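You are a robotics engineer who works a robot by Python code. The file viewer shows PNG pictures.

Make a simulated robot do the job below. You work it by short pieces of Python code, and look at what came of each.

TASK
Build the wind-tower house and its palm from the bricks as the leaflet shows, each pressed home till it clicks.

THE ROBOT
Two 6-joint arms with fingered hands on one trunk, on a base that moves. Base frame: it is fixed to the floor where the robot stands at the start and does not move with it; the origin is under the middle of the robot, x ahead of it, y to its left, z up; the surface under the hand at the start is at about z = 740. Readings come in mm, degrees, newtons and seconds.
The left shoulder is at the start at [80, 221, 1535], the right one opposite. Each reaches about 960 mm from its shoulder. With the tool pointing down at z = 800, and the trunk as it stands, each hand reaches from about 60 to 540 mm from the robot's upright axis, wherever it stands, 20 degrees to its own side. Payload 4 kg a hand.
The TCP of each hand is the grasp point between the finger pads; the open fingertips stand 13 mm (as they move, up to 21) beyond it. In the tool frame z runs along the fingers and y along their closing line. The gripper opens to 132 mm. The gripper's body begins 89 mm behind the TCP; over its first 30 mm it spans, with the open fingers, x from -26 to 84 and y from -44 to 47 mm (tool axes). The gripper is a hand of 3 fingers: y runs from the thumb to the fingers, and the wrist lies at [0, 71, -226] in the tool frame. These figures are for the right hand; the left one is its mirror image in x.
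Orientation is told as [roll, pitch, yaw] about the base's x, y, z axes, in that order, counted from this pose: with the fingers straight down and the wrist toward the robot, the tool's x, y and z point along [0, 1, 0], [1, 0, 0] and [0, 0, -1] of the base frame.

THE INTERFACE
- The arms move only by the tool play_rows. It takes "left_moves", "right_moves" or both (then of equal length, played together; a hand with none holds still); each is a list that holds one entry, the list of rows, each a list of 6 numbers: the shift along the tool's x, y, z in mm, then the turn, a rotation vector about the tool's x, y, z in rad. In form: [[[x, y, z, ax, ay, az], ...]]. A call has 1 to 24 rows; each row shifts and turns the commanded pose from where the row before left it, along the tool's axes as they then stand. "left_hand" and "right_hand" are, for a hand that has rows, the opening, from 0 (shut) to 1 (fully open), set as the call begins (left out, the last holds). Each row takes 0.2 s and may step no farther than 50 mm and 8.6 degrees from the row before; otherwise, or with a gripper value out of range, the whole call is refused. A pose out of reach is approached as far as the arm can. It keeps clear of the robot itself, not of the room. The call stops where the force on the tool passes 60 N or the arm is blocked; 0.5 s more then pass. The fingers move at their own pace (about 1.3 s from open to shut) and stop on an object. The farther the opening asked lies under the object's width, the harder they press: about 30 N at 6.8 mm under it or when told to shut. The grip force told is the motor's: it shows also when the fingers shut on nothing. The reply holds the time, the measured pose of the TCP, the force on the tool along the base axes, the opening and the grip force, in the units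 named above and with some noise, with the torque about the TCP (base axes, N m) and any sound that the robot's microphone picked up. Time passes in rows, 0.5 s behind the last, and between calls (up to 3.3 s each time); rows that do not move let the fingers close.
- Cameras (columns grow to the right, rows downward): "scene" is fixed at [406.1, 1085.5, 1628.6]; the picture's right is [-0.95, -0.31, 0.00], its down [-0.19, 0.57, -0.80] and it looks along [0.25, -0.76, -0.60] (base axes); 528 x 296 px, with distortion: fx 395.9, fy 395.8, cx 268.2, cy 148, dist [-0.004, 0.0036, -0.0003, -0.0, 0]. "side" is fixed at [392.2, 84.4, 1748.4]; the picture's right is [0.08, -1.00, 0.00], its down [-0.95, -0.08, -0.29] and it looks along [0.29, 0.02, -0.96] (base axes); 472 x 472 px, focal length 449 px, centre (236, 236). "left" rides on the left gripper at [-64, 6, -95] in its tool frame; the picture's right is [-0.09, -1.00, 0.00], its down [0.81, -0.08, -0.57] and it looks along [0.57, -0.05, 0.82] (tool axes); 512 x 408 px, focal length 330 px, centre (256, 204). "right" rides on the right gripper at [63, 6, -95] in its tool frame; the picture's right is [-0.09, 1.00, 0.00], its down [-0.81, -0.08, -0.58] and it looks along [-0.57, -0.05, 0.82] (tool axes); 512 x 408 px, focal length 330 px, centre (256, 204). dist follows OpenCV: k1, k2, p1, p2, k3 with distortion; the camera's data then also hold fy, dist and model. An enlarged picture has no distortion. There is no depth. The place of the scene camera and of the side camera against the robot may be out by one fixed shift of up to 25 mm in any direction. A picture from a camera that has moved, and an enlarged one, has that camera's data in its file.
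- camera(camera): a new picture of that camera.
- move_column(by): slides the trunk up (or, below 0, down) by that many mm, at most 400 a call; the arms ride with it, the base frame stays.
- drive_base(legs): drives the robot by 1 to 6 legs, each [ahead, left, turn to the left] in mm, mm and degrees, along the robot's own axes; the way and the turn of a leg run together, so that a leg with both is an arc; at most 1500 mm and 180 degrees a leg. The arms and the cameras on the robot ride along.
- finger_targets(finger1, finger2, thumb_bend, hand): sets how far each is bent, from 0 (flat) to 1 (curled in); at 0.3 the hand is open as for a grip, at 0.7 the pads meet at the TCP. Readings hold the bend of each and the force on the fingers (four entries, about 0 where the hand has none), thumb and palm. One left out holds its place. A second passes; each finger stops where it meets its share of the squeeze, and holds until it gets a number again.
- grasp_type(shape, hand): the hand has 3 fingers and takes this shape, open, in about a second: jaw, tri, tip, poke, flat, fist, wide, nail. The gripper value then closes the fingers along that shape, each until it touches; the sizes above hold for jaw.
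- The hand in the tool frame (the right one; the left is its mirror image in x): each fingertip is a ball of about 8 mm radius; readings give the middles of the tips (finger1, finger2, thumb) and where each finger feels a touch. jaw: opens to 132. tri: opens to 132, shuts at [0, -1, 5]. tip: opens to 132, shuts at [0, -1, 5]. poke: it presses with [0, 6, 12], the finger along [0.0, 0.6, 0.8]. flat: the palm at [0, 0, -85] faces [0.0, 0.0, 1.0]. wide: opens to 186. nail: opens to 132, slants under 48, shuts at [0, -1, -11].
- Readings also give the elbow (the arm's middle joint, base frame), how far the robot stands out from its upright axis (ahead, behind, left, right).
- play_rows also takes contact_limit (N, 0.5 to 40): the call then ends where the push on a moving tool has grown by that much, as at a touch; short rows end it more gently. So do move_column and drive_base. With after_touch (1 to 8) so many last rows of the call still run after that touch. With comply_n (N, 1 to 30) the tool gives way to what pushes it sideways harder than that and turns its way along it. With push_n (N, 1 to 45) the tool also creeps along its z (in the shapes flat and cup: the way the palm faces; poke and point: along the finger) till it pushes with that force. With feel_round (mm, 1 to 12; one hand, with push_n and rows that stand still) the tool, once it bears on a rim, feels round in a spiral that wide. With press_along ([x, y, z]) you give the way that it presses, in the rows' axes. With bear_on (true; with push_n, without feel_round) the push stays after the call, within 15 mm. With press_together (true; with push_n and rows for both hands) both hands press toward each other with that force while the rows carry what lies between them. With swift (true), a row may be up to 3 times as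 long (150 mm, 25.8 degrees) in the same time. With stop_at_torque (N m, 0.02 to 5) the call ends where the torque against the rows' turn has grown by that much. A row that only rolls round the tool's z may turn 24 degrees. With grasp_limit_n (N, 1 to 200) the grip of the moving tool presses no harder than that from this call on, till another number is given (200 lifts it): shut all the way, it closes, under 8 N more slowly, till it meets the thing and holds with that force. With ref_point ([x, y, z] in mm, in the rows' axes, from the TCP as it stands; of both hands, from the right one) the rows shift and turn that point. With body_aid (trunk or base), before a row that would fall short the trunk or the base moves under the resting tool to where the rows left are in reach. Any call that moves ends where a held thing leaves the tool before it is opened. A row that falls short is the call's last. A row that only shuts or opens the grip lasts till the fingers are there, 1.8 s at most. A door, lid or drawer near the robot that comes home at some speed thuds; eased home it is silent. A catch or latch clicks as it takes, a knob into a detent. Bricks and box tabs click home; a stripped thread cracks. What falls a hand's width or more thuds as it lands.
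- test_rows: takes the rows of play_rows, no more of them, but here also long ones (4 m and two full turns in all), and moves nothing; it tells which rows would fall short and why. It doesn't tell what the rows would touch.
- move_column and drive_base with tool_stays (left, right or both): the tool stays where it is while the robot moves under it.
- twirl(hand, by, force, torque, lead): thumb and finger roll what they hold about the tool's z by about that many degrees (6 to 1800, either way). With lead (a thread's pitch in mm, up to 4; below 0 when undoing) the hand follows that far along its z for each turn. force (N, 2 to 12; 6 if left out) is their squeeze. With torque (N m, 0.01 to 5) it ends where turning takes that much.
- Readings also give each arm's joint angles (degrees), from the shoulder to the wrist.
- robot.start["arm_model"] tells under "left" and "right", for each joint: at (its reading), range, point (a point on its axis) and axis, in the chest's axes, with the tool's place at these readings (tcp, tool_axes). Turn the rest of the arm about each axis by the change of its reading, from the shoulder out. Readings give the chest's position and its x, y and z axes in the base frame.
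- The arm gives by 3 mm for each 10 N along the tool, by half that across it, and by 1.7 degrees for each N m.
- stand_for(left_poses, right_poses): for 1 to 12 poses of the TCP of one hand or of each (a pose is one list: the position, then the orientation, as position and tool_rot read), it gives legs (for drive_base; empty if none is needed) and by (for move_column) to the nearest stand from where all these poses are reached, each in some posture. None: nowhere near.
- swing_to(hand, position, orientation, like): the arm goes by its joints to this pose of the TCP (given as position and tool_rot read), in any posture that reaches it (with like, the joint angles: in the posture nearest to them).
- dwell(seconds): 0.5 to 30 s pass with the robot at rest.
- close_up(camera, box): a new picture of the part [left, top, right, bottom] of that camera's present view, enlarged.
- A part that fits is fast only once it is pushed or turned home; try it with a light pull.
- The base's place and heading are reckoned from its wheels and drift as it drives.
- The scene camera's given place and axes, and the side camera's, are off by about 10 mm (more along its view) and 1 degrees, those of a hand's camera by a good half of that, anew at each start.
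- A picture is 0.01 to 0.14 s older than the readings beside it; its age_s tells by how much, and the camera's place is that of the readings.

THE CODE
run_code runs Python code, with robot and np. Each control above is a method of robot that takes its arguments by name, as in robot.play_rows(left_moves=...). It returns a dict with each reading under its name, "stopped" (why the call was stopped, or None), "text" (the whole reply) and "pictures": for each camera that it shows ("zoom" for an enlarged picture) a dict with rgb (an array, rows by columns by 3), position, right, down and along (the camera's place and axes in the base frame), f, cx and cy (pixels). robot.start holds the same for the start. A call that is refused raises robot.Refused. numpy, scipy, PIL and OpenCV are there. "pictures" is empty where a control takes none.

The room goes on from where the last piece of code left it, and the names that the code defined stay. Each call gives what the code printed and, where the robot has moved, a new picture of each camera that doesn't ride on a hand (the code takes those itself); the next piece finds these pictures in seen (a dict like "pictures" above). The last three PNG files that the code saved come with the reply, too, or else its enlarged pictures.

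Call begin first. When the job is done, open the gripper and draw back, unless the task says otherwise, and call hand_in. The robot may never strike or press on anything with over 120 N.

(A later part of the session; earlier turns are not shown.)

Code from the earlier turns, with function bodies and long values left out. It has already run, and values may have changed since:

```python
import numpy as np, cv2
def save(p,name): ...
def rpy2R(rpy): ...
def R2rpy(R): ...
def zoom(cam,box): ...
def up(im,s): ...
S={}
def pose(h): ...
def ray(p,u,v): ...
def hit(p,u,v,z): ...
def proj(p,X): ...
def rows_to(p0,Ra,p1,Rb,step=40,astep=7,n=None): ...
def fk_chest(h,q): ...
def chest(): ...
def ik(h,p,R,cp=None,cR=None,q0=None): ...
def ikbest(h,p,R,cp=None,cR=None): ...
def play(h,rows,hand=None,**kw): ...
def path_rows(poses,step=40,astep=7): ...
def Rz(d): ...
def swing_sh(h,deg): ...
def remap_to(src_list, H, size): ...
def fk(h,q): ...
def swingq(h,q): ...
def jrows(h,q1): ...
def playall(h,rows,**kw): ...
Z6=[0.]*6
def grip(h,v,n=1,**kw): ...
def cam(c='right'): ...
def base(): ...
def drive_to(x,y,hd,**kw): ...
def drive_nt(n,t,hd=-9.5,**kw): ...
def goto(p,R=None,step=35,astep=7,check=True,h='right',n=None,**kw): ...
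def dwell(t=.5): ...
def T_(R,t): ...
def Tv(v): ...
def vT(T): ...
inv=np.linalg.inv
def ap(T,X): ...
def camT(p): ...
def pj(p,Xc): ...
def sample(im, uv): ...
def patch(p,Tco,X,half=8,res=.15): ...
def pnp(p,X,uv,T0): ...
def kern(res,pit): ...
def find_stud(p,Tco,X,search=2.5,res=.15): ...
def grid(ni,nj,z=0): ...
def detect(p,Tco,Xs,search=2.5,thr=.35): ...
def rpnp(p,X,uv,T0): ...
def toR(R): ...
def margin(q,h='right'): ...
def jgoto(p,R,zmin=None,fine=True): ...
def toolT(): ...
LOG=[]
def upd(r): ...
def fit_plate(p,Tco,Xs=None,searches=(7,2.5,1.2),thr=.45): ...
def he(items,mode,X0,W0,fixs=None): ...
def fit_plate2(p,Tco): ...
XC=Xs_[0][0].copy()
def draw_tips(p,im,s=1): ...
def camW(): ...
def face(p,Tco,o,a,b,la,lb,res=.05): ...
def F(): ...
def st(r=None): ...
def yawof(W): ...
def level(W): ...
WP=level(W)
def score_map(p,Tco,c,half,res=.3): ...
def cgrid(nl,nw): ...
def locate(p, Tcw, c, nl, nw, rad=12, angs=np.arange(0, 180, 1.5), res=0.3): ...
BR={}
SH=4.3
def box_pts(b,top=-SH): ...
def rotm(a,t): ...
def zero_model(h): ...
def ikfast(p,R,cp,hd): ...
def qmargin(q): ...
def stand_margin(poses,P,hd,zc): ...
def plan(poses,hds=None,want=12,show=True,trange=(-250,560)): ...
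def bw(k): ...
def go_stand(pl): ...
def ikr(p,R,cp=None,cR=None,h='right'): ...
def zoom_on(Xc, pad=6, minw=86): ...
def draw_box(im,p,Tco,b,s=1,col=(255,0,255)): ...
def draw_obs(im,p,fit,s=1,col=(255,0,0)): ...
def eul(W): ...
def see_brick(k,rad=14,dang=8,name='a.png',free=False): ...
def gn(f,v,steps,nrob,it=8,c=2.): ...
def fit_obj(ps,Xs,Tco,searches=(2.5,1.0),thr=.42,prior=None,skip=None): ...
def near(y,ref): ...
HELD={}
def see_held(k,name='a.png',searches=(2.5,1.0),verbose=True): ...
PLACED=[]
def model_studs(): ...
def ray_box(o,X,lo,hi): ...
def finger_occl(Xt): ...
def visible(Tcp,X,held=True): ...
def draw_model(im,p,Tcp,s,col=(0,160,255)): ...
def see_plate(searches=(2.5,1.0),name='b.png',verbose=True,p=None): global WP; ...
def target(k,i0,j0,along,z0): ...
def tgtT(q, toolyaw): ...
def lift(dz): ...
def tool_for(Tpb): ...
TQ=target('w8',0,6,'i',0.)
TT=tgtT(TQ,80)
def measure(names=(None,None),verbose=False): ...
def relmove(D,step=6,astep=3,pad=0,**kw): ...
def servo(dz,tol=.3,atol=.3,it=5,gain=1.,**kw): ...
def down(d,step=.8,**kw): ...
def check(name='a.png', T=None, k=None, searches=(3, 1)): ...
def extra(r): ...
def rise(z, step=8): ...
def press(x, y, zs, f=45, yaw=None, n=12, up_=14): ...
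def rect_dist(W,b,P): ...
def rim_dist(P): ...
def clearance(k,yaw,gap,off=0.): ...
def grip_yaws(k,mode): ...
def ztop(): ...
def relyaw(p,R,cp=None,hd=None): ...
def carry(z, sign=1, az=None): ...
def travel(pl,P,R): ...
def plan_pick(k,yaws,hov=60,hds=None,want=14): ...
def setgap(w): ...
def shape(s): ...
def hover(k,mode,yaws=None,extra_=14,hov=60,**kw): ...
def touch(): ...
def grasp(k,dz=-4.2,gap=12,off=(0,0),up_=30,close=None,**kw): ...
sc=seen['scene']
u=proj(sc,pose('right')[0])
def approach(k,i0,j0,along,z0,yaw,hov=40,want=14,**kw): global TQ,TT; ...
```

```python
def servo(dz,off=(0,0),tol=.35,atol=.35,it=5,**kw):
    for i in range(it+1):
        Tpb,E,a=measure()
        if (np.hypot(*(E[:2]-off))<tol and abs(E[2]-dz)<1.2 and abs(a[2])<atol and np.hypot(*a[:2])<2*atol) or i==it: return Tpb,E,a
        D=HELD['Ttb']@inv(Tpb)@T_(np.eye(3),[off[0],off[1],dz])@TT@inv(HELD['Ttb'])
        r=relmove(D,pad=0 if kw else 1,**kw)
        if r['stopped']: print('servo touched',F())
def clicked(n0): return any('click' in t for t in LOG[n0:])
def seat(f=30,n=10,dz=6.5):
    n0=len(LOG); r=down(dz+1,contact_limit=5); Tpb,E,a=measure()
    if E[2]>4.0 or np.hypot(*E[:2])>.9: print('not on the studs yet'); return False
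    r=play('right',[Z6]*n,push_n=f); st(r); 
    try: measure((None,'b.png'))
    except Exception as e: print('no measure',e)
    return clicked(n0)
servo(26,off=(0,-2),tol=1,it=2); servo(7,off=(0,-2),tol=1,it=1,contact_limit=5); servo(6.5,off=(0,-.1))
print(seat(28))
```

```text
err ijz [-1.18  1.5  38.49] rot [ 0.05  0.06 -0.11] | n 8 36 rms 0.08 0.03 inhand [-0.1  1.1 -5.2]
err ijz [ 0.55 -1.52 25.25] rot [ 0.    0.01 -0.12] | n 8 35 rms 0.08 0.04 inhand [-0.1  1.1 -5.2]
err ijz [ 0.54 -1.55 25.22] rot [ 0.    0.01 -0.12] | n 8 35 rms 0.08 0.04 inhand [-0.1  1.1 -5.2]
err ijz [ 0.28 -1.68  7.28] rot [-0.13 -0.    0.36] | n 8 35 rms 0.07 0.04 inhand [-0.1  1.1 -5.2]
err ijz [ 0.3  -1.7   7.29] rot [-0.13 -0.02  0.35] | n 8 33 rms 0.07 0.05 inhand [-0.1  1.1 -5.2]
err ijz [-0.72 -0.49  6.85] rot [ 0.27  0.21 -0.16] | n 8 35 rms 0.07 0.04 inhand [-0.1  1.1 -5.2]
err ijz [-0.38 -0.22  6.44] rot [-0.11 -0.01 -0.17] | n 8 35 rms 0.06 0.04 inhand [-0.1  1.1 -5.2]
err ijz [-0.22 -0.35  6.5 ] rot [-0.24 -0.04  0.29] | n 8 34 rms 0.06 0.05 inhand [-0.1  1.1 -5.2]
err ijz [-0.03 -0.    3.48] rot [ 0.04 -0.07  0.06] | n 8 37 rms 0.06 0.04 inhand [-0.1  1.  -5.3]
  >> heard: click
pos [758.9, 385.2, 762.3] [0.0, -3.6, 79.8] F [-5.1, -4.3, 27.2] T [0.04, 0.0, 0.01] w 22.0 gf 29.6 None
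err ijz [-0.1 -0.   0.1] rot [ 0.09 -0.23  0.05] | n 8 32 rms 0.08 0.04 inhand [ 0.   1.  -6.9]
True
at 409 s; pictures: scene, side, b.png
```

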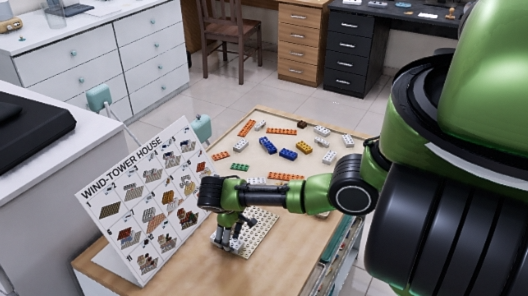

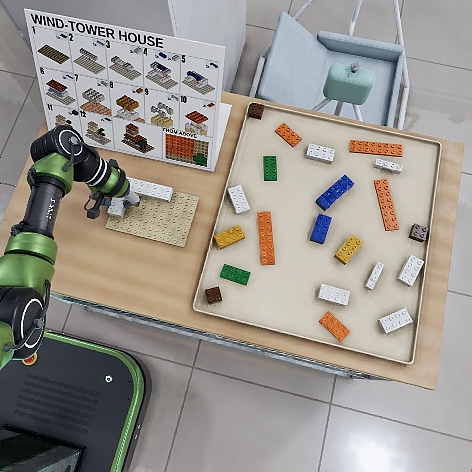

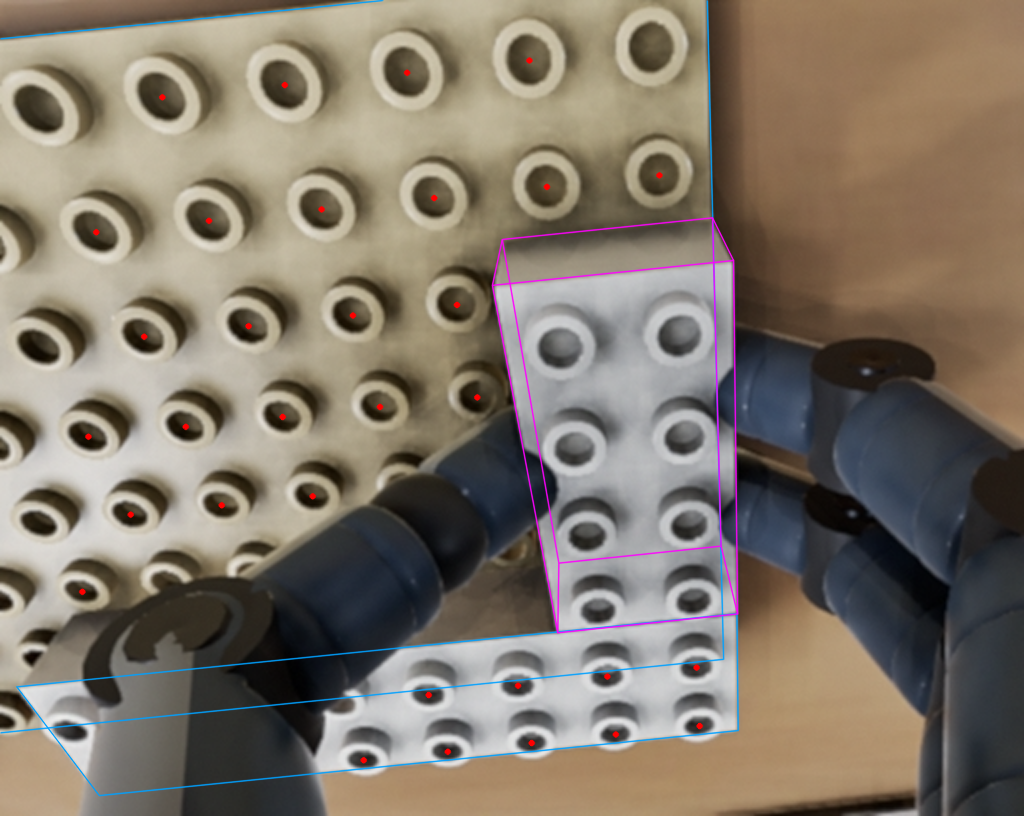

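```python
def unload():
    for _ in range(3):
        if F()[2]<4: break
        play('right',[Z6]*6,push_n=1.5)
def release(gap=14,up_=28,chk=True):
    unload(); setgap(HELD['w']+gap); HELD['k']=None
    down(-up_,step=6)
    if chk:
        setgap(max(HELD['w']+gap,85)); return check()
def done():
    PLACED.append(TQ); BR[TQ['k']]['done']=True; print('placed',[q['k'] for q in PLACED])
release(); done()
y=hover('w6','across')
```

```text
CHECK w4 ijz [-0.06 -0.02  0.06] rot [ 0.14 -0.23  0.03] | n 8 44 rms 0.04 0.04 plate [699.6 411.2 749.4] -100.66
placed ['w8', 'w4']
 yaw 27 margin 12.8 n 120 t 430 hd -10.2 zc 1429
 yaw 207 margin 17.4 n 115 t 430 hd -10.2 zc 1429
pos [531.1, -252.7, 828.9] [0.4, 0.0, 27.0] F [-0.1, -0.2, 0.3] T [-0.02, 0.0, 0.0] w 85.6 gf 0.1 
w6 seen [ 527.3 -253.   768.5] [  0.04   0.01 116.67] n 8 rms 0.027 score 0.56
at 427 s; pictures: scene, side, a.png
```

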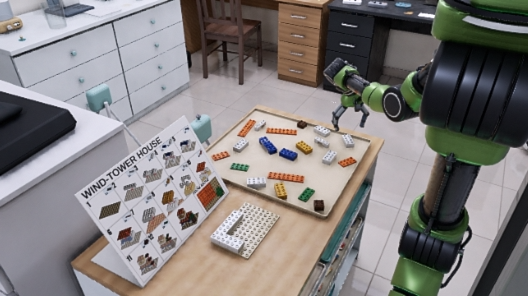

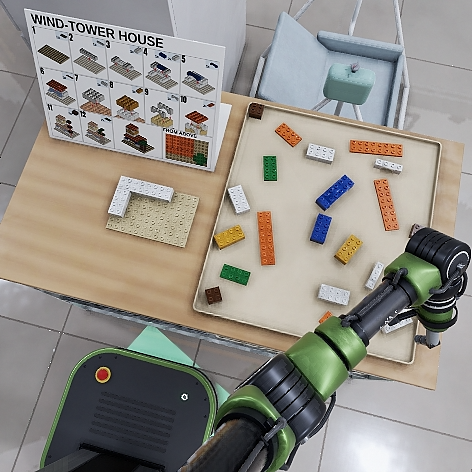

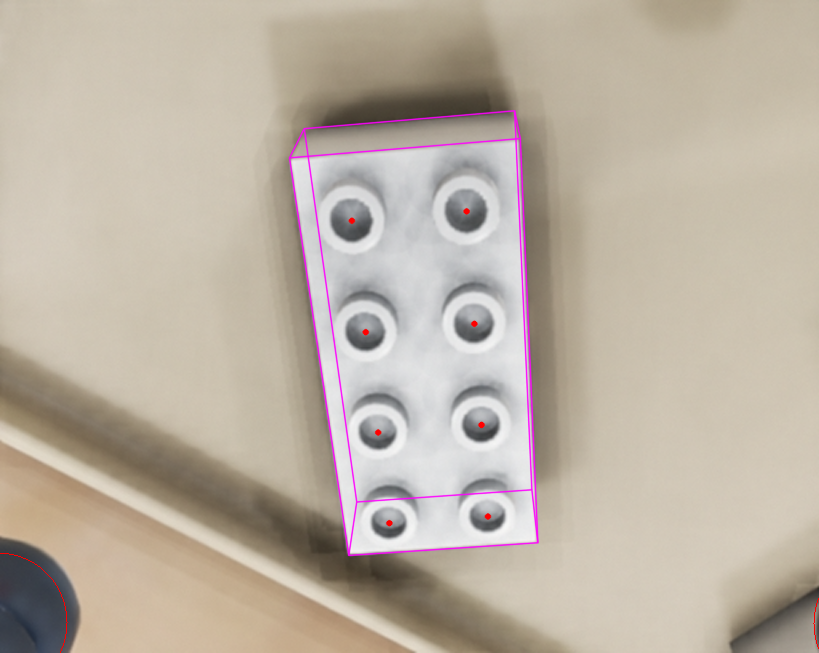

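```python
W=bw('w6'); yw=near(yawof(W)+90,27); setgap(46)
goto(W[:3,3]+[0,0,15],yw,step=15); W=see_brick('w6',rad=4,dang=2,name=None)
r=goto(W[:3,3]+[0,0,-8],yw,step=3,contact_limit=4); st(r); W=see_brick('w6',rad=4,dang=2,name=None); print((inv(toolT())@W)[:3,3].round(1))
for w in (38,34,30.8,27.6,24.4,21.2,18):
    grip('right',w/131.5,3); print(w,S['right_grip_width'],S['right_gripper_force'],S['right_finger forces'],touch(),S['right_fingertips'],S['right_wrist_force'])
HELD['Ttb']=inv(toolT())@W; see_held('w6');
```

```text
w6 seen [ 526.8 -254.7  768.5] [ -0.07   0.11 116.6 ] n 8 rms 0.035 score 0.58
pos [527.9, -253.5, 760.2] [0.0, 0.0, 26.5] F [-1.1, 1.3, 1.8] T [0.11, -0.04, 0.01] w 45.7 gf 0.1 None
w6 seen [ 526.7 -253.7  768.4] [  0.01   0.05 116.54] n 8 rms 0.042 score 0.61
[ 0.4 -1.1 -8.2]
38 39.2 0.1 [0.0, 0.0, 0.0, 0.0, 0.0, 0.0] None [[12.1, 27.3, 5.4], [-12.6, 26.8, 5.0], [-0.4, -29.2, 3.9]] [-0.2, 0.0, 1.6]
34 34.0 0.7 [0.0, 0.1, 0.0, 0.1, 0.0, 0.0] None [[12.2, 23.9, 5.6], [-11.7, 24.6, 5.2], [0.2, -24.7, 3.0]] [-0.1, 1.1, 2.3]
30.8 31.4 1.4 [0.0, 0.0, 0.1, 0.0, 0.0, 0.0] None [[12.6, 23.2, 5.2], [-11.7, 22.9, 5.0], [0.0, -23.4, 2.3]] [1.2, 0.8, 3.4]
27.6 28.2 1.8 [0.0, 0.0, 0.1, 0.0, 0.0, 0.0] None [[12.3, 22.1, 5.4], [-11.0, 21.8, 5.3], [-1.1, -21.8, 4.2]] [0.4, 0.9, 5.7]
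24.4 25.0 3.6 [0.0, 0.0, 0.0, 0.0, 0.0, 0.1] None [[12.2, 20.6, 5.8], [-12.1, 20.5, 6.0], [-0.1, -20.5, 4.2]] [2.0, 1.0, 7.3]
21.2 23.8 14.4 [0.0, 0.1, 0.0, 0.0, 0.0, 0.0] None [[12.2, 18.7, 4.4], [-11.3, 19.6, 3.8], [0.0, -17.9, 3.3]] [2.0, 0.8, 5.1]
18 24.7 28.5 [0.1, 0.0, 0.0, 0.0, 0.0, 0.0] None [[12.2, 18.7, 4.4], [-11.8, 19.5, 4.5], [-0.5, -16.9, 1.7]] [1.9, 0.9, 5.5]
Traceback (most recent call last):
  File "code64", line 6, in <module>
    HELD['Ttb']=inv(toolT())@W; see_held('w6');
                                ~~~~~~~~^^^^^^
  File "code41", line 6, in see_held
    HELD['Ttb']=XC@ft['T']; HELD['k']=k
                   ~~^^^^^
TypeError: 'NoneType' object is not subscriptable
at 441 s; pictures: scene, side, 476_zoom.png, 479_zoom.png, 487_zoom.png
```

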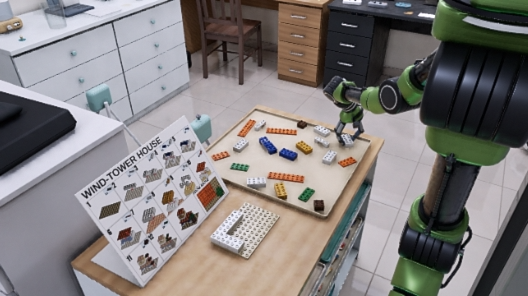

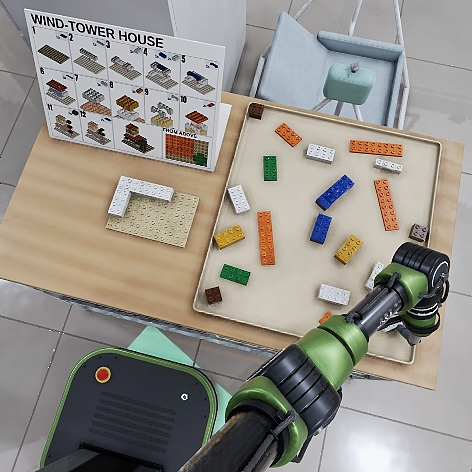

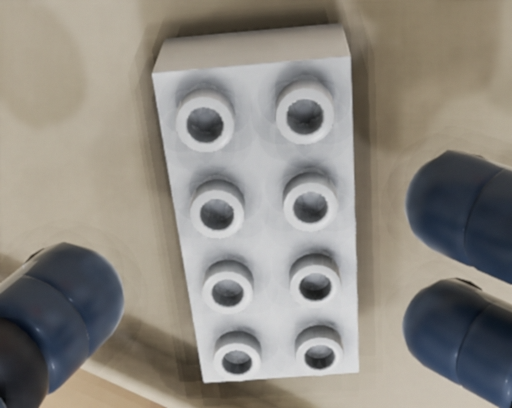

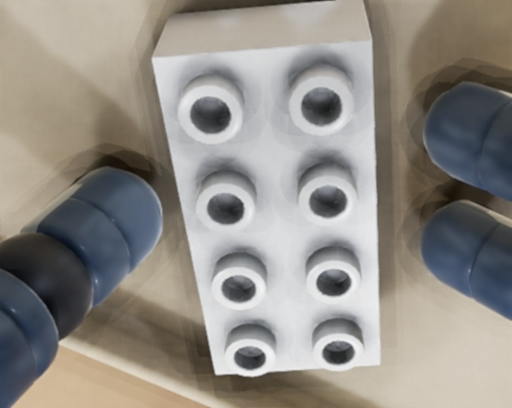

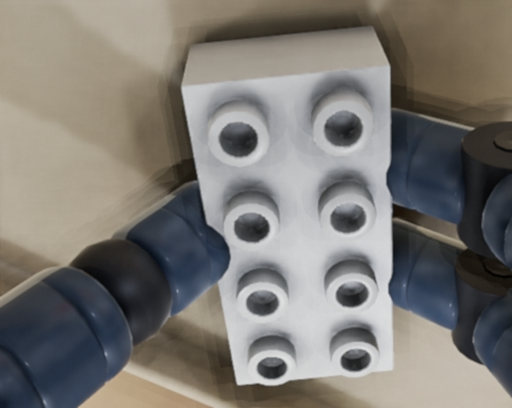

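```python
def find_held(k,rz=(-8,-4,0,4),**kw):
    b=BR[k]; T0=HELD['Ttb'].copy(); Xs=cgrid(b['nl'],b['nw'])
    p=zoom_on(ap(inv(XC)@T0,np.vstack([box_pts(b),box_pts(b,-SH-b['h'])])),pad=25); best=None
    for dz in rz:
        Tco=inv(XC)@T_(np.eye(3),[0,0,dz])@T0
        W,s_=locate(p,Tco,[0,0,0],b['nl'],b['nw'],rad=7,angs=np.arange(-8,8.1,2))
        if best is None or s_>best[0]: best=(s_,Tco@W)
    HELD['Ttb']=XC@best[1]; return see_held(k,searches=(3,1.5,1),**kw)
find_held('w6'); st()
for i in range(3):
    dwell(); print(S['right_grip_width'],S['right_gripper_force'],S['right_finger forces'],touch(),S['right_fingertips'],S['right_wrist_force'])
```

```text
w6 held: in tool [-1.01  2.38 -8.28] world [ 531.8 -251.1  768.8] [  2.66   0.06 116.73] n 8 rms 0.052 sd [0.05 0.01 0.08 0.09 0.07 0.02]
pos [529.2, -251.3, 760.5] [0.0, -0.1, 26.5] F [1.9, 0.9, 5.5] T [0.05, -0.14, 0.01] w 24.7 gf 28.5 
24.7 28.5 [12.9, 12.8, 0.0, 0.0, 26.0, 0.1] [[13.0, 16.2, 4.0], [-12.0, 17.3, 4.1], [-0.3, -13.9, 2.4]] [[12.2, 18.7, 4.4], [-11.8, 19.5, 4.5], [0.3, -16.2, 1.8]] [3.2, 2.6, 8.0]
24.6 28.6 [0.0, 0.1, 0.0, 0.1, 0.1, 0.1] None [[12.2, 18.7, 4.4], [-11.8, 19.5, 4.5], [0.3, -16.2, 1.8]] [1.3, -0.9, 3.9]
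24.6 28.7 [12.7, 12.7, 0.1, 0.0, 25.8, 0.0] [[12.5, 16.9, 3.3], [-12.1, 17.4, 3.9], [-0.2, -13.9, 1.2]] [[12.2, 18.7, 4.4], [-11.8, 19.5, 4.5], [0.3, -16.2, 1.8]] [1.6, 0.4, 6.3]
at 442 s; pictures: scene, side, a.png
```

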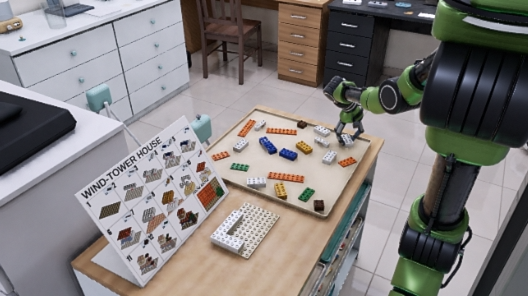

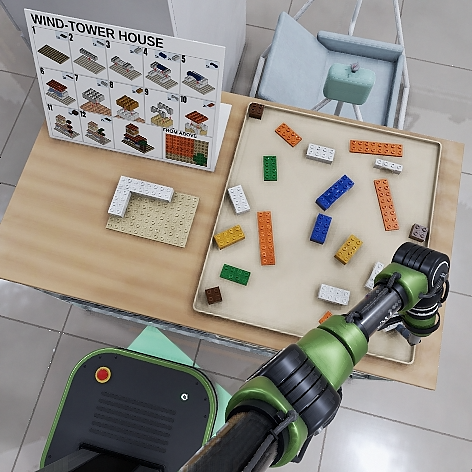

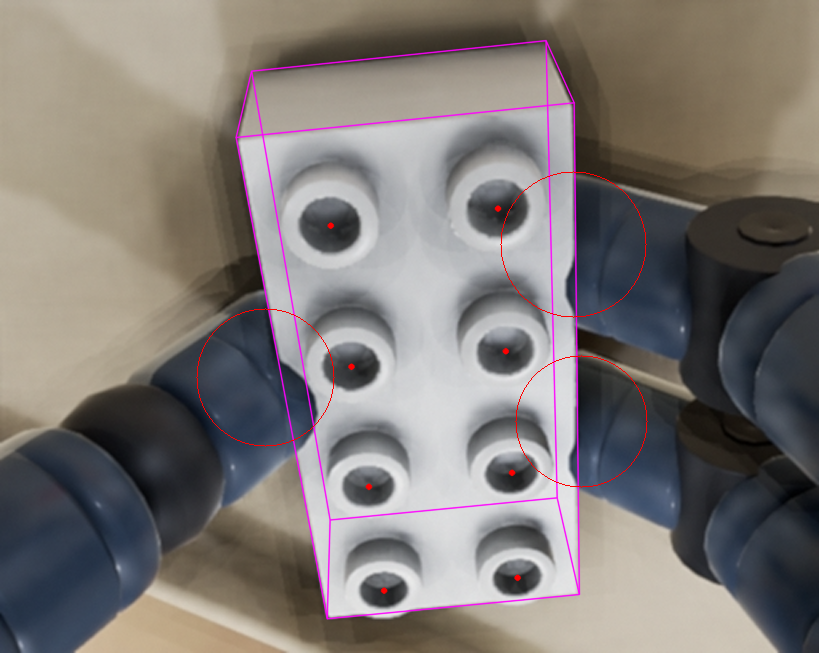

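```python
HELD['k']=None; setgap(46); down(-25,step=6); see_brick('w6',rad=8,dang=4,name=None)
grasp('w6',dz=-3.3)
approach('w6',6,2,'j',0.,80)
```

```text
w6 seen [ 529.8 -253.6  767.8] [ -0.06   0.04 116.59] n 8 rms 0.028 score 0.57
w6 seen [ 530.4 -254.3  767.8] [ -0.08   0.11 116.6 ] n 8 rms 0.042 score 0.60
w6 seen [ 531.3 -253.6  767.2] [ -0.08   0.05 116.59] n 8 rms 0.039 score 0.58
w6 seen [ 531.  -254.7  768.8] [ -0.09   0.13 116.62] n 8 rms 0.054 score 0.59
before closing [ 0.2 -0.5 -2.8]
pos [531.4, -254.4, 766.1] [0.0, -0.2, 26.5] F [0.8, 0.6, 1.6] T [0.02, -0.01, 0.0] w 20.4 gf 29.4 None
[[12.0, 17.9, 5.2], [-11.9, 18.4, 5.4], [0.6, -18.4, 3.0]] [0.1, 0.0, 0.0, 0.1, 0.0, 0.0] None
w6 held: in tool [ 0.12  0.79 -3.44] world [ 532.  -253.9  769.5] [  2.97   0.1  116.47] n 8 rms 0.052 sd [0.05 0.01 0.09 0.1  0.08 0.02]
pos [530.8, -254.0, 793.1] [0.0, -0.1, 26.5] F [-0.7, -0.1, -0.5] T [-0.02, 0.02, 0.01] w 20.4 gf 30.0 None
w6 held: in tool [ 0.07  1.5  -3.83] world [ 532.1 -253.3  796.9] [  4.27   0.13 116.57] n 8 rms 0.045 sd [0.05 0.01 0.08 0.09 0.07 0.02]
plan margin 14.5 n 119 t 470 hd -10.5 zc 1429 | now n 119 t 425 zc 1429
pos [740.7, 287.0, 805.9] [0.1, -4.5, 79.3] F [-0.5, 0.0, -0.1] T [-0.02, -0.01, -0.02] w 20.4 gf 29.7 None
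w6 held: in tool [-0.05  1.45 -3.81] world [741.  288.1 809.8] [ -0.23   0.07 169.39] n 8 rms 0.070 sd [0.05 0.01 0.08 0.1  0.08 0.02]
plate [700.  408.2 750.8] [  -0.06    0.11 -100.66] n 45 / 48 rms 0.074 sd [0.01 0.01 0.03 0.03 0.02 0.01]
at 464 s; pictures: scene, side, a.png, b.png
```

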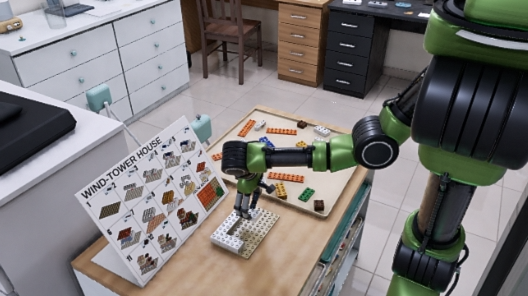

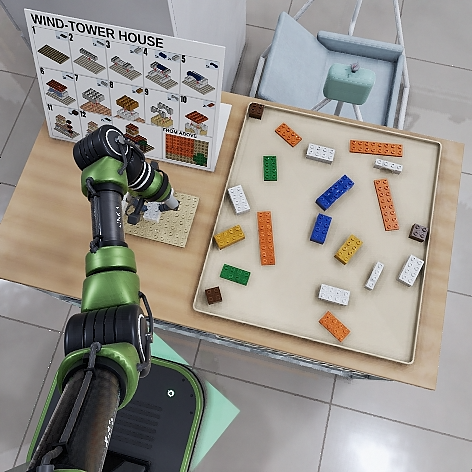

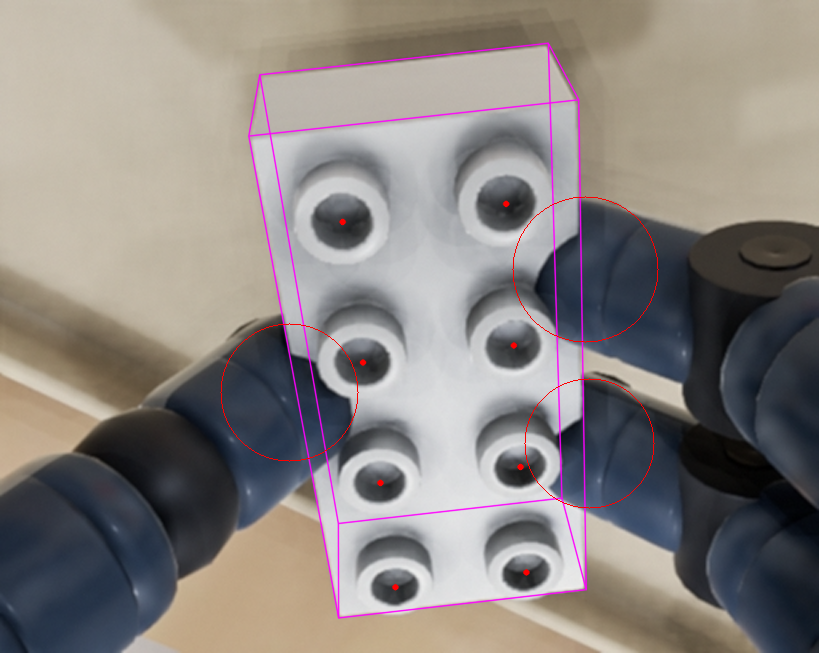

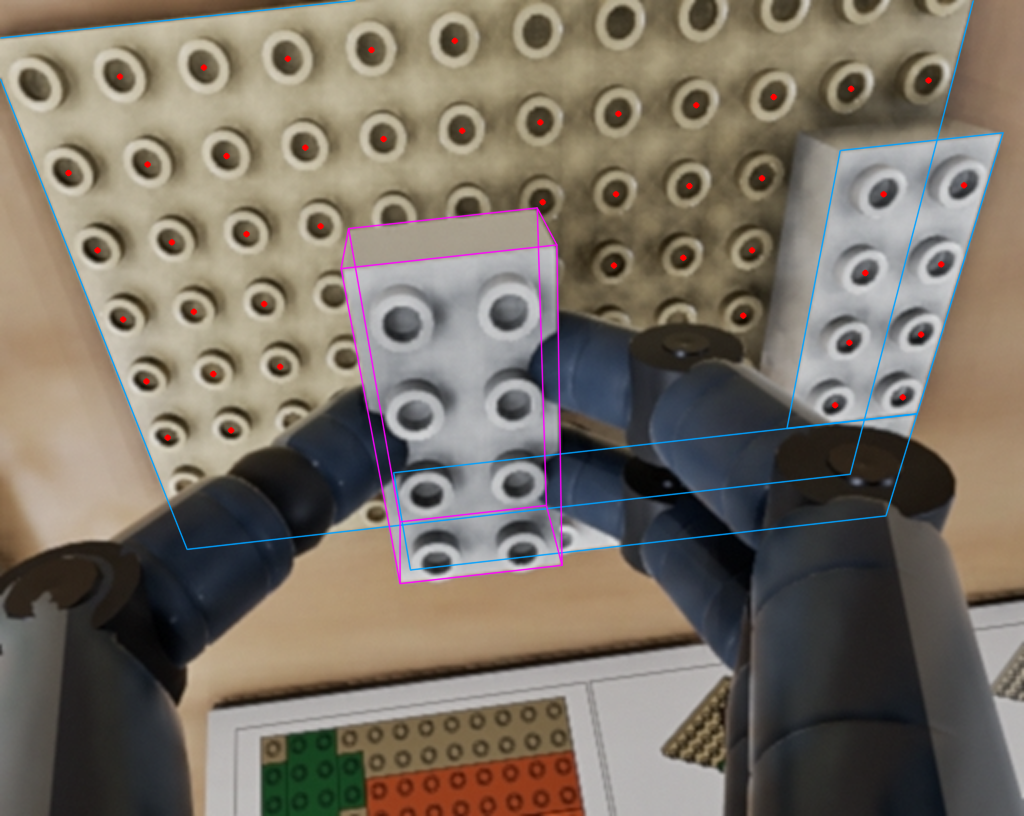

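```python
servo(26,off=(0,-2),tol=1,it=2); servo(7,off=(0,-2),tol=1,it=1,contact_limit=5); servo(6.5,off=(0,-.1))
ok=seat(28); print(ok)
if ok: release(); done()
```

```text
err ijz [-1.66 -1.62 40.14] rot [0.13 0.1  0.05] | n 8 44 rms 0.05 0.07 inhand [-0.   1.5 -3.8]
err ijz [ 0.36 -1.54 25.2 ] rot [0.08 0.11 0.05] | n 8 43 rms 0.05 0.09 inhand [-0.   1.5 -3.8]
err ijz [ 0.36 -1.54 25.21] rot [0.07 0.11 0.05] | n 8 43 rms 0.05 0.09 inhand [-0.   1.5 -3.8]
err ijz [ 1.22 -2.96  7.  ] rot [0.1  0.13 0.06] | n 8 42 rms 0.07 0.07 inhand [-0.1  1.4 -3.8]
err ijz [ 1.22 -2.96  7.  ] rot [0.11 0.14 0.07] | n 8 43 rms 0.07 0.07 inhand [-0.1  1.4 -3.8]
err ijz [-0.03 -0.03  6.12] rot [-0.12 -0.55  0.04] | n 8 41 rms 0.07 0.07 inhand [-0.1  1.4 -3.8]
err ijz [-0.22  0.1   3.37] rot [-0.09 -0.61  0.03] | n 8 42 rms 0.07 0.07 inhand [-0.   1.5 -3.8]
pos [741.3, 285.1, 764.0] [0.1, -3.7, 79.3] F [-6.3, -4.2, 26.1] T [0.01, 0.04, -0.02] w 21.6 gf 29.4 None
err ijz [-0.29  0.01  0.22] rot [ 0.09 -0.84  0.02] | n 8 41 rms 0.07 0.08 inhand [ 0.3  1.2 -5.5]
False
at 472 s; pictures: scene, side, b.png
```

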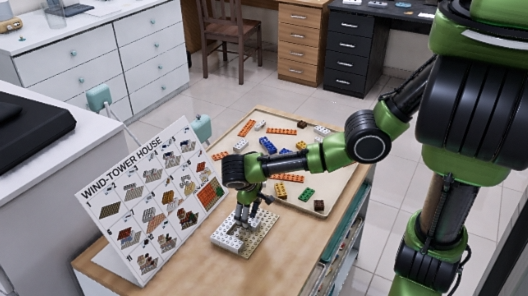

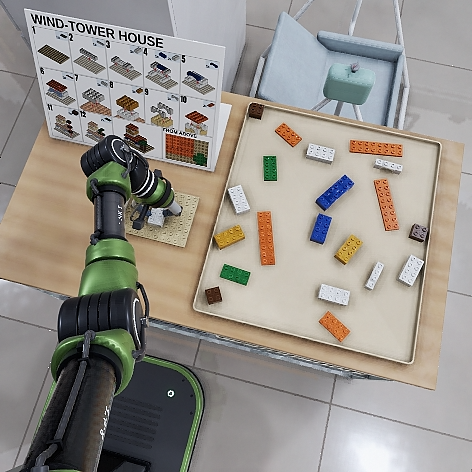

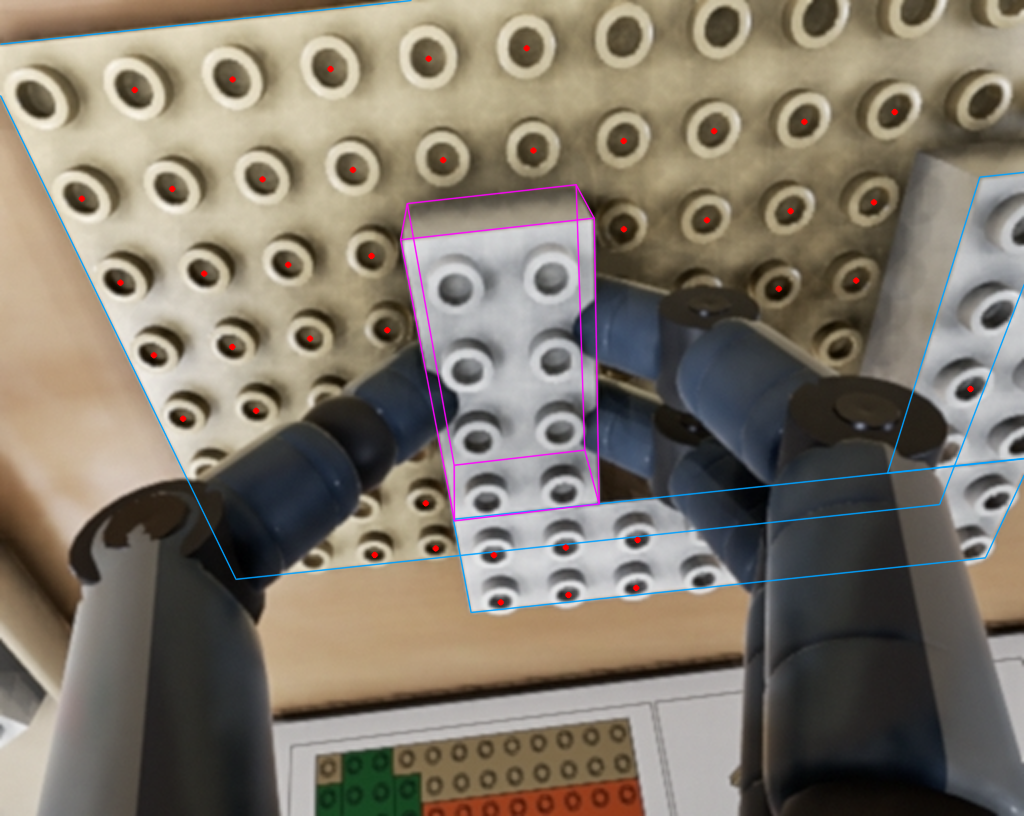

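```python
def repress(f=32,kk=.3,extra_=(0,0),n=8):
    n0=len(LOG); Fm=np.array(S.get('right_mean force',F()),float); d=np.r_[Fm[:2]*kk,0]+WP[:3,:3]@np.r_[extra_,0]
    v=pose('right')[1].T@d/2
    r=play('right',[[float(v[0]),float(v[1]),0,0,0,0]]*2+[Z6]*n,push_n=f); st(r)
    try: measure((None,'b.png'))
    except Exception as e: print('no measure',e)
    return clicked(n0)
ok=repress(32,extra_=(.5,0)); print(ok)
if ok: release(); done()
```

```text
>> heard: click
pos [742.3, 285.2, 763.5] [-0.2, -3.9, 79.4] F [-6.3, -2.2, 32.7] T [0.09, 0.01, 0.01] w 22.0 gf 30.1 None
err ijz [-0.04  0.04 -0.04] rot [ 0.11 -0.16  0.02] | n 8 42 rms 0.08 0.07 inhand [ 0.2  1.3 -5.8]
True
CHECK w6 ijz [-0.06  0.03 -0.07] rot [ 0.18 -0.17  0.01] | n 8 61 rms 0.05 0.07 plate [698.3 405.7 750.2] -100.8
placed ['w8', 'w4', 'w6']
at 480 s; pictures: scene, side, b.png, a.png
```

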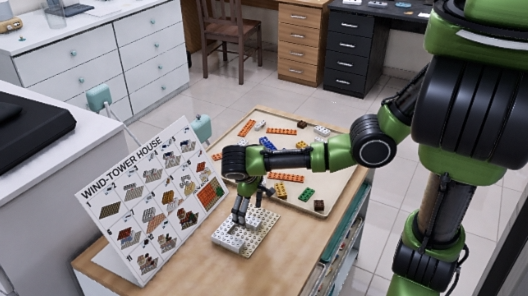

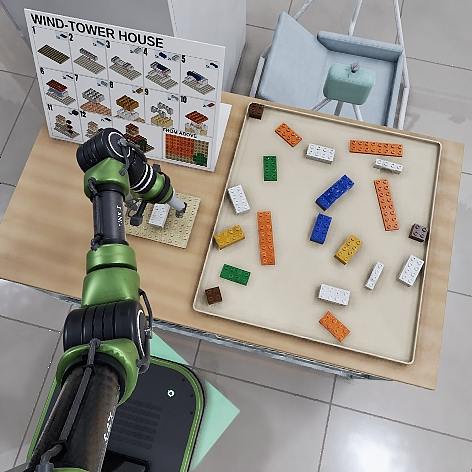

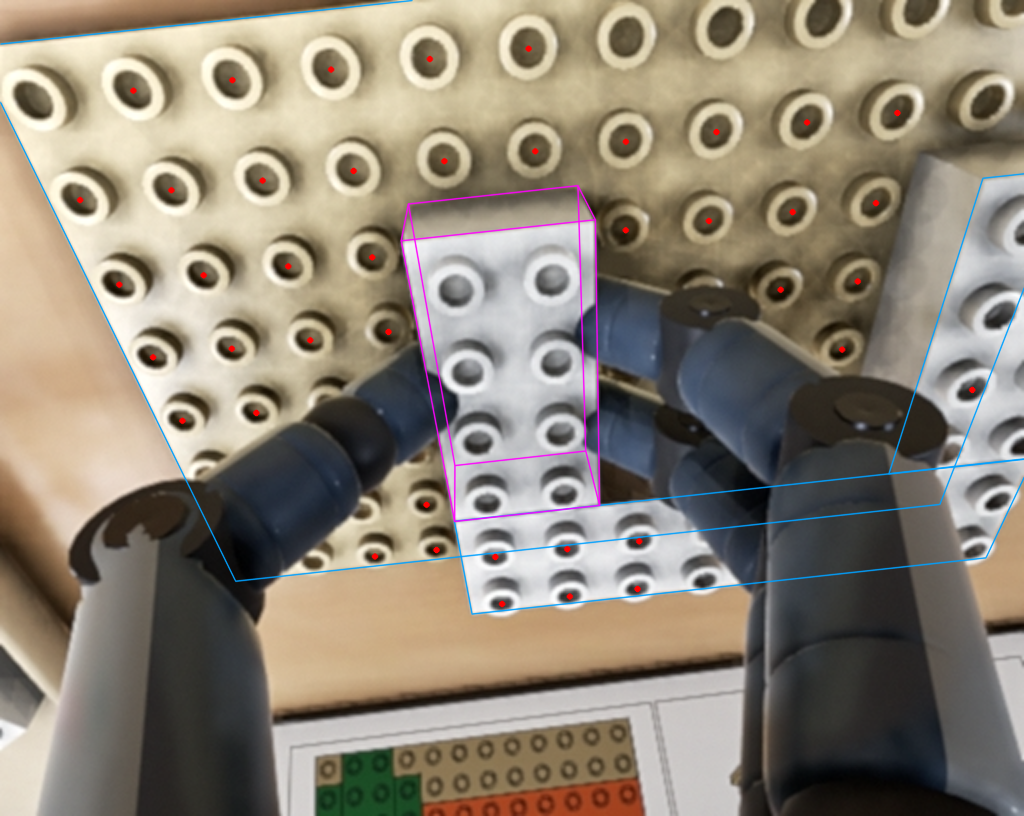

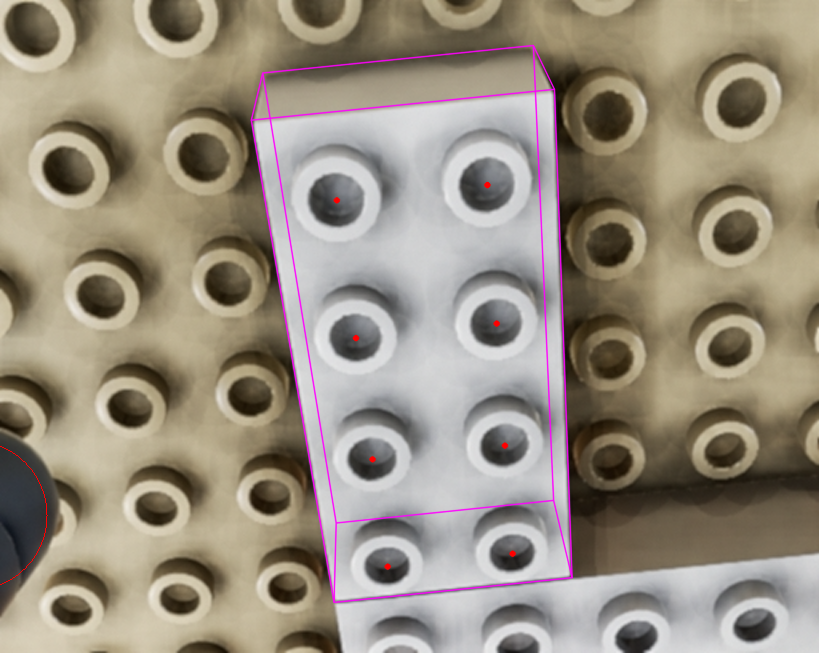

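```python
y=hover('w5','ends',yaws=[79.5])
grasp('w5',dz=-3.5)
approach('w5',0,4,'j',19.2,170)
```

```text
yaw 80 margin 20.8 n 123 t 466 hd -10.6 zc 1430
pos [576.1, -116.7, 827.3] [-0.1, 0.1, 79.4] F [0.1, 0.2, -0.1] T [-0.06, 0.02, 0.0] w 85.7 gf 0.2 
w5 seen [ 574.8 -120.3  768.4] [ 0.    0.03 78.22] n 8 rms 0.011 score 0.59
w5 seen [ 574.7 -120.   768.1] [-0.14 -0.01 78.19] n 8 rms 0.030 score 0.63
w5 seen [ 574.7 -121.5  768.6] [-0.2   0.03 78.29] n 8 rms 0.033 score 0.63
w5 seen [ 575.  -120.6  768. ] [-0.16  0.08 78.26] n 8 rms 0.038 score 0.61
before closing [ 0.2 -0.2 -3.5]
pos [575.0, -120.1, 765.5] [0.1, 0.0, 78.1] F [1.0, 0.4, 0.8] T [-0.01, 0.05, -0.02] w 55.6 gf 0.0 None
[[11.6, 32.7, 5.8], [-12.1, 31.6, 6.4], [0.4, -41.4, 3.8]] [0.0, 0.0, 0.0, 0.0, 0.0, 0.0] None
w5 held: in tool [-0.56 -4.52 -2.07] world [ 574.6 -124.6  767.6] [-0.33  0.01 78.  ] n 8 rms 0.046 sd [0.01 0.03 0.04 0.09 0.07 0.04]
pos [574.1, -120.7, 794.0] [0.1, 0.1, 78.1] F [0.2, 0.1, -0.6] T [0.01, 0.02, 0.01] w 39.3 gf 0.0 None
Traceback (most recent call last):
  File "code69", line 2, in <module>
    grasp('w5',dz=-3.5)
    ~~~~~^^^^^^^^^^^^^^
  File "code59", line 16, in grasp
    if up_: r=down(-up_,step=6); st(r); see_held(k)
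                                        ~~~~~~~~^^^
  File "code41", line 6, in see_held
    HELD['Ttb']=XC@ft['T']; HELD['k']=k
                   ~~^^^^^
TypeError: 'NoneType' object is not subscriptable
at 495 s; pictures: scene, side, a.png
```

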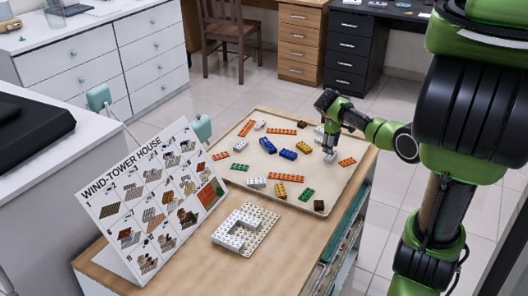

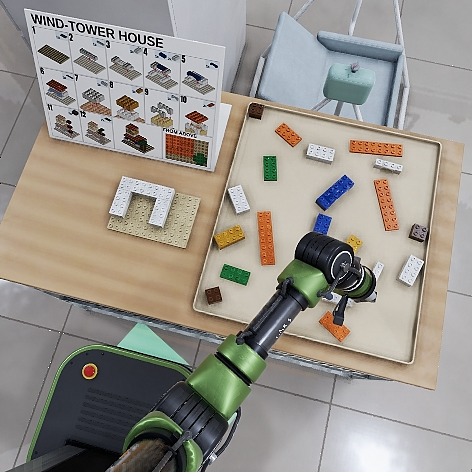

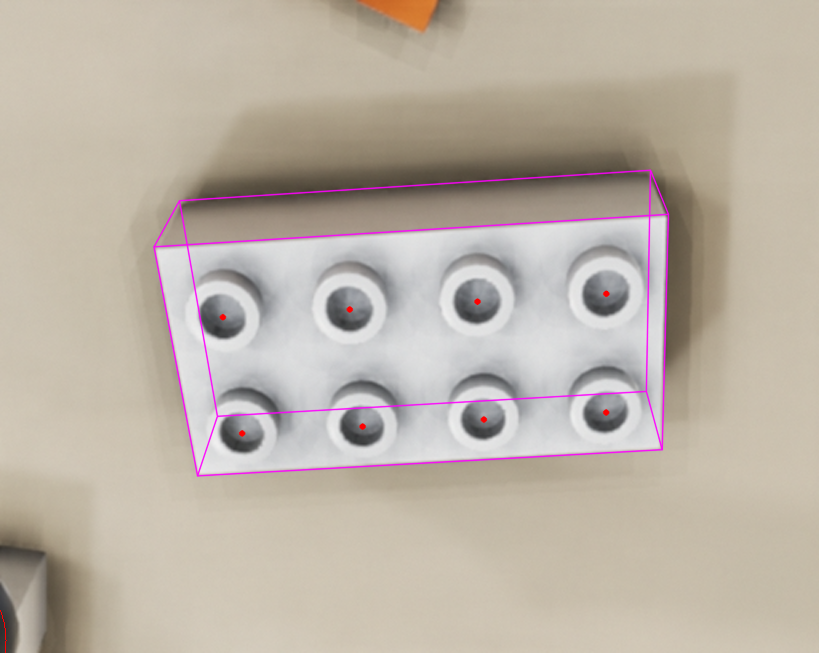

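```python
for t in LOG[-3:]: print([l for l in t.split('\n') if not l.startswith(('left','trunk','robot x','stands','chest'))],'\n')
save(up(cam()['rgb'],2),'a.png')
```

```text
['time_s: 491.1', 'right_position: [575.2, -120.5, 764.5]', 'right_tool_rot: [0.1, 0.1, 78.1]', 'right_wrist_force: [-0.7, 0.3, 0.5]', 'right_ft_torque: [-0.02, -0.02, -0.02]', 'right_grip_width: 75.8', 'right_gripper_force: 0.1', 'right_shape: jaw', 'right_bend: [0.47, 0.47, 0.47]', 'right_finger forces: [0.0, 0.1, 0.0, 0.0, 0.0, 0.0]', 'right_fingertips: [[11.9, 45.2, 5.0], [-11.6, 46.8, 5.6], [0.3, -46.7, 4.1]]', 'right_joint angles: [26.1, 10.4, 0.0, 73.0, -38.7, -69.3, -105.1]', 'right_elbow: [321.6, 150.6, 1069.4]', "right joints allow a turn about the tool's z of: [290.0, -50.0]"] 

['time_s: 493.1', 'right_position: [575.0, -120.1, 765.5]', 'right_tool_rot: [0.1, 0.0, 78.1]', 'right_wrist_force: [1.0, 0.4, 0.8]', 'right_mean force: [-0.18, 0.81, 2.99]', 'right_ft_torque: [-0.01, 0.05, -0.02]', 'right_grip_width: 55.6', 'right_gripper_force: 0.0', 'right_shape: jaw', 'right_bend: [0.55, 0.56, 0.5]', 'right_finger forces: [0.0, 0.0, 0.0, 0.0, 0.0, 0.0]', 'right_fingertips: [[11.6, 32.7, 5.8], [-12.1, 31.6, 6.4], [0.4, -41.4, 3.8]]', 'right_joint angles: [26.1, 10.4, 0.0, 73.2, -38.5, -69.5, -105.3]', 'right_elbow: [321.6, 150.6, 1069.4]', "right joints allow a turn about the tool's z of: [290.0, -50.0]"] 

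['time_s: 494.8', 'right_position: [574.1, -120.7, 794.0]', 'right_tool_rot: [0.1, 0.1, 78.1]', 'right_wrist_force: [0.2, 0.1, -0.6]', 'right_ft_torque: [0.01, 0.02, 0.01]', 'right_grip_width: 39.3', 'right_gripper_force: 0.0', 'right_shape: jaw', 'right_bend: [0.67, 0.68, 0.48]', 'right_finger forces: [0.0, 0.0, 0.0, 0.0, 0.0, 0.0]', 'right_fingertips: [[12.2, 12.7, 5.2], [-12.0, 9.8, 6.2], [-0.3, -45.5, 3.7]]', 'right_joint angles: [26.1, 9.3, 0.0, 79.4, -37.6, -73.5, -108.6]', 'right_elbow: [316.1, 152.5, 1066.2]', "right joints allow a turn about the tool's z of: [80.0, -50.0]"]
at 497 s; pictures: a.png
```

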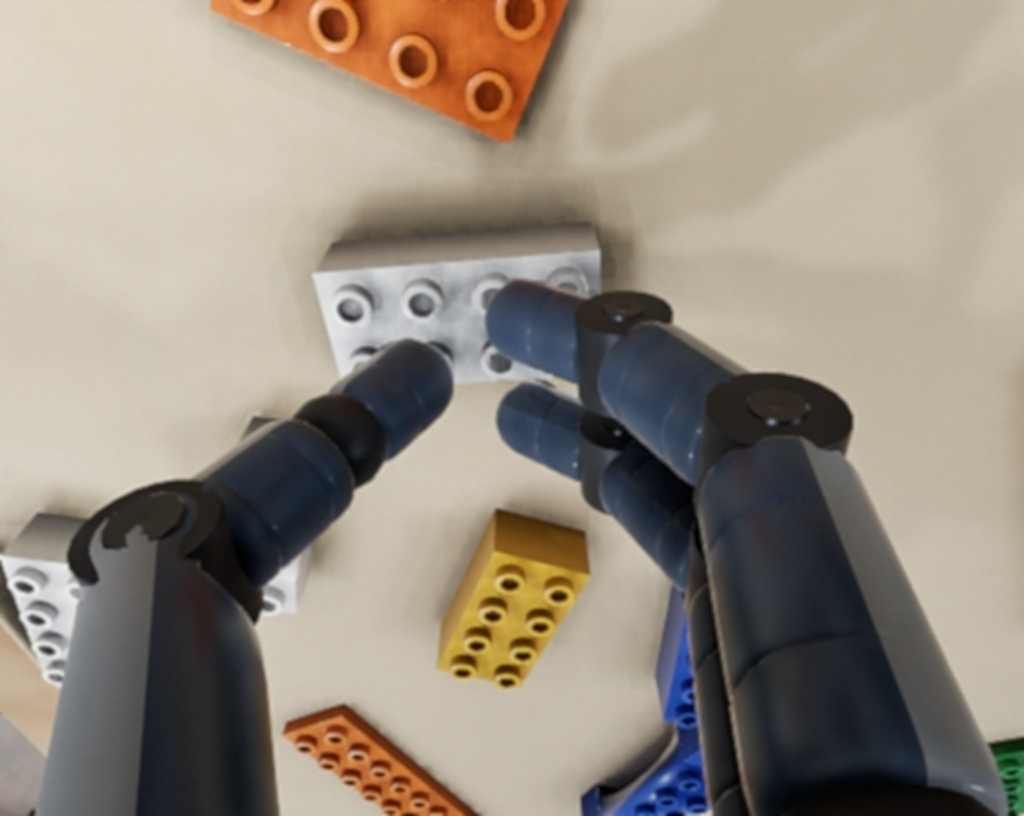

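```python
def squeeze(w,steps=(2,-9,-14,-21),**kw):
    full=186 if S['right_shape']=='wide' else 131.5
    for d in steps:
        r=grip('right',max(0,(w+d)/full),2,**kw); print('  ask',w+d,'w',S['right_grip_width'],'gf',S['right_gripper_force'],'Fz',F()[2],S['right_fingertips'])
    return S['right_gripper_force']
def grasp(k,dz=-4.2,gap=12,off=(0,0),up_=30,**kw):
    b=BR[k]; w=HELD['w']; mode=HELD['mode']; HELD['k']=None
    def tp():
        W=bw(k); y=near(yawof(W)+(90 if mode=='across' else 0),HELD['yaw']); R=rpy2R([0,0,y]); return W[:3,3]+R@[off[0],off[1],0],R
    setgap(w+gap); P,R=tp(); r=goto(P+[0,0,20],R,step=15,check=False); 
    see_brick(k,rad=4,dang=2,name=None); P,R=tp()
    r=goto(P+[0,0,dz+8],R,step=5,check=False,contact_limit=4)
    if r['stopped']: st(); raise Exception('touched on the way down')
    see_brick(k,rad=4,dang=2,name=None); P,R=tp()
    r=goto(P+[0,0,dz],R,step=2.5,check=False,contact_limit=4)
    if r['stopped']: st(); raise Exception('touched on the way down')
    see_brick(k,rad=4,dang=2,name=None); HELD['Ttb']=inv(toolT())@bw(k); print('before closing',HELD['Ttb'][:3,3].round(1))
    if squeeze(w,**kw)<18: raise Exception('weak grip')
    find_held(k,rz=(-2,0,2),name=None)
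    if up_: r=down(-up_,step=6); st(r); see_held(k)
HELD['k']=None; setgap(85); see_brick('w5',name=None)
grasp('w5',dz=-4.5)
```

```text
w5 seen [ 573.  -131.7  768.4] [-0.1   0.06 78.13] n 8 rms 0.042 score 0.58
w5 seen [ 573.5 -132.5  767.5] [-0.15  0.03 78.03] n 8 rms 0.039 score 0.61
w5 seen [ 573.2 -131.2  768.2] [-0.21  0.   77.88] n 8 rms 0.044 score 0.64
w5 seen [ 573.1 -132.4  768.3] [-0.12 -0.01 77.99] n 8 rms 0.048 score 0.62
before closing [ 0.6  0.7 -4.5]
  ask 66 w 64.5 gf 0.1 Fz 0.3 [[11.7, 40.8, 5.1], [-12.0, 40.7, 5.3], [-0.6, -41.6, 4.0]]
  ask 55 w 55.2 gf 2.1 Fz 4.9 [[12.2, 35.8, 4.7], [-11.8, 36.6, 5.3], [-0.1, -35.7, 4.6]]
  ask 50 w 53.0 gf 14.1 Fz 3.9 [[12.1, 35.1, 4.5], [-12.5, 35.2, 5.2], [-0.1, -33.2, 3.6]]
  ask 43 w 52.5 gf 29.9 Fz 4.2 [[12.1, 35.1, 4.5], [-12.5, 35.2, 5.2], [0.4, -32.7, 3.6]]
w5 held: in tool [ 0.46  1.86 -4.62] world [ 574.4 -130.8  769.1] [-0.25  1.35 78.18] n 8 rms 0.048 sd [0.01 0.03 0.04 0.09 0.07 0.04]
pos [573.8, -132.6, 792.9] [0.0, 0.4, 77.9] F [0.7, 0.8, 0.4] T [-0.04, 0.0, 0.01] w 52.4 gf 30.3 None
w5 held: in tool [ 0.45  2.09 -4.84] world [ 573.8 -130.4  797.7] [-0.35  2.15 78.14] n 8 rms 0.024 sd [0.01 0.03 0.04 0.09 0.07 0.04]
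at 509 s; pictures: scene, side, a.png
```

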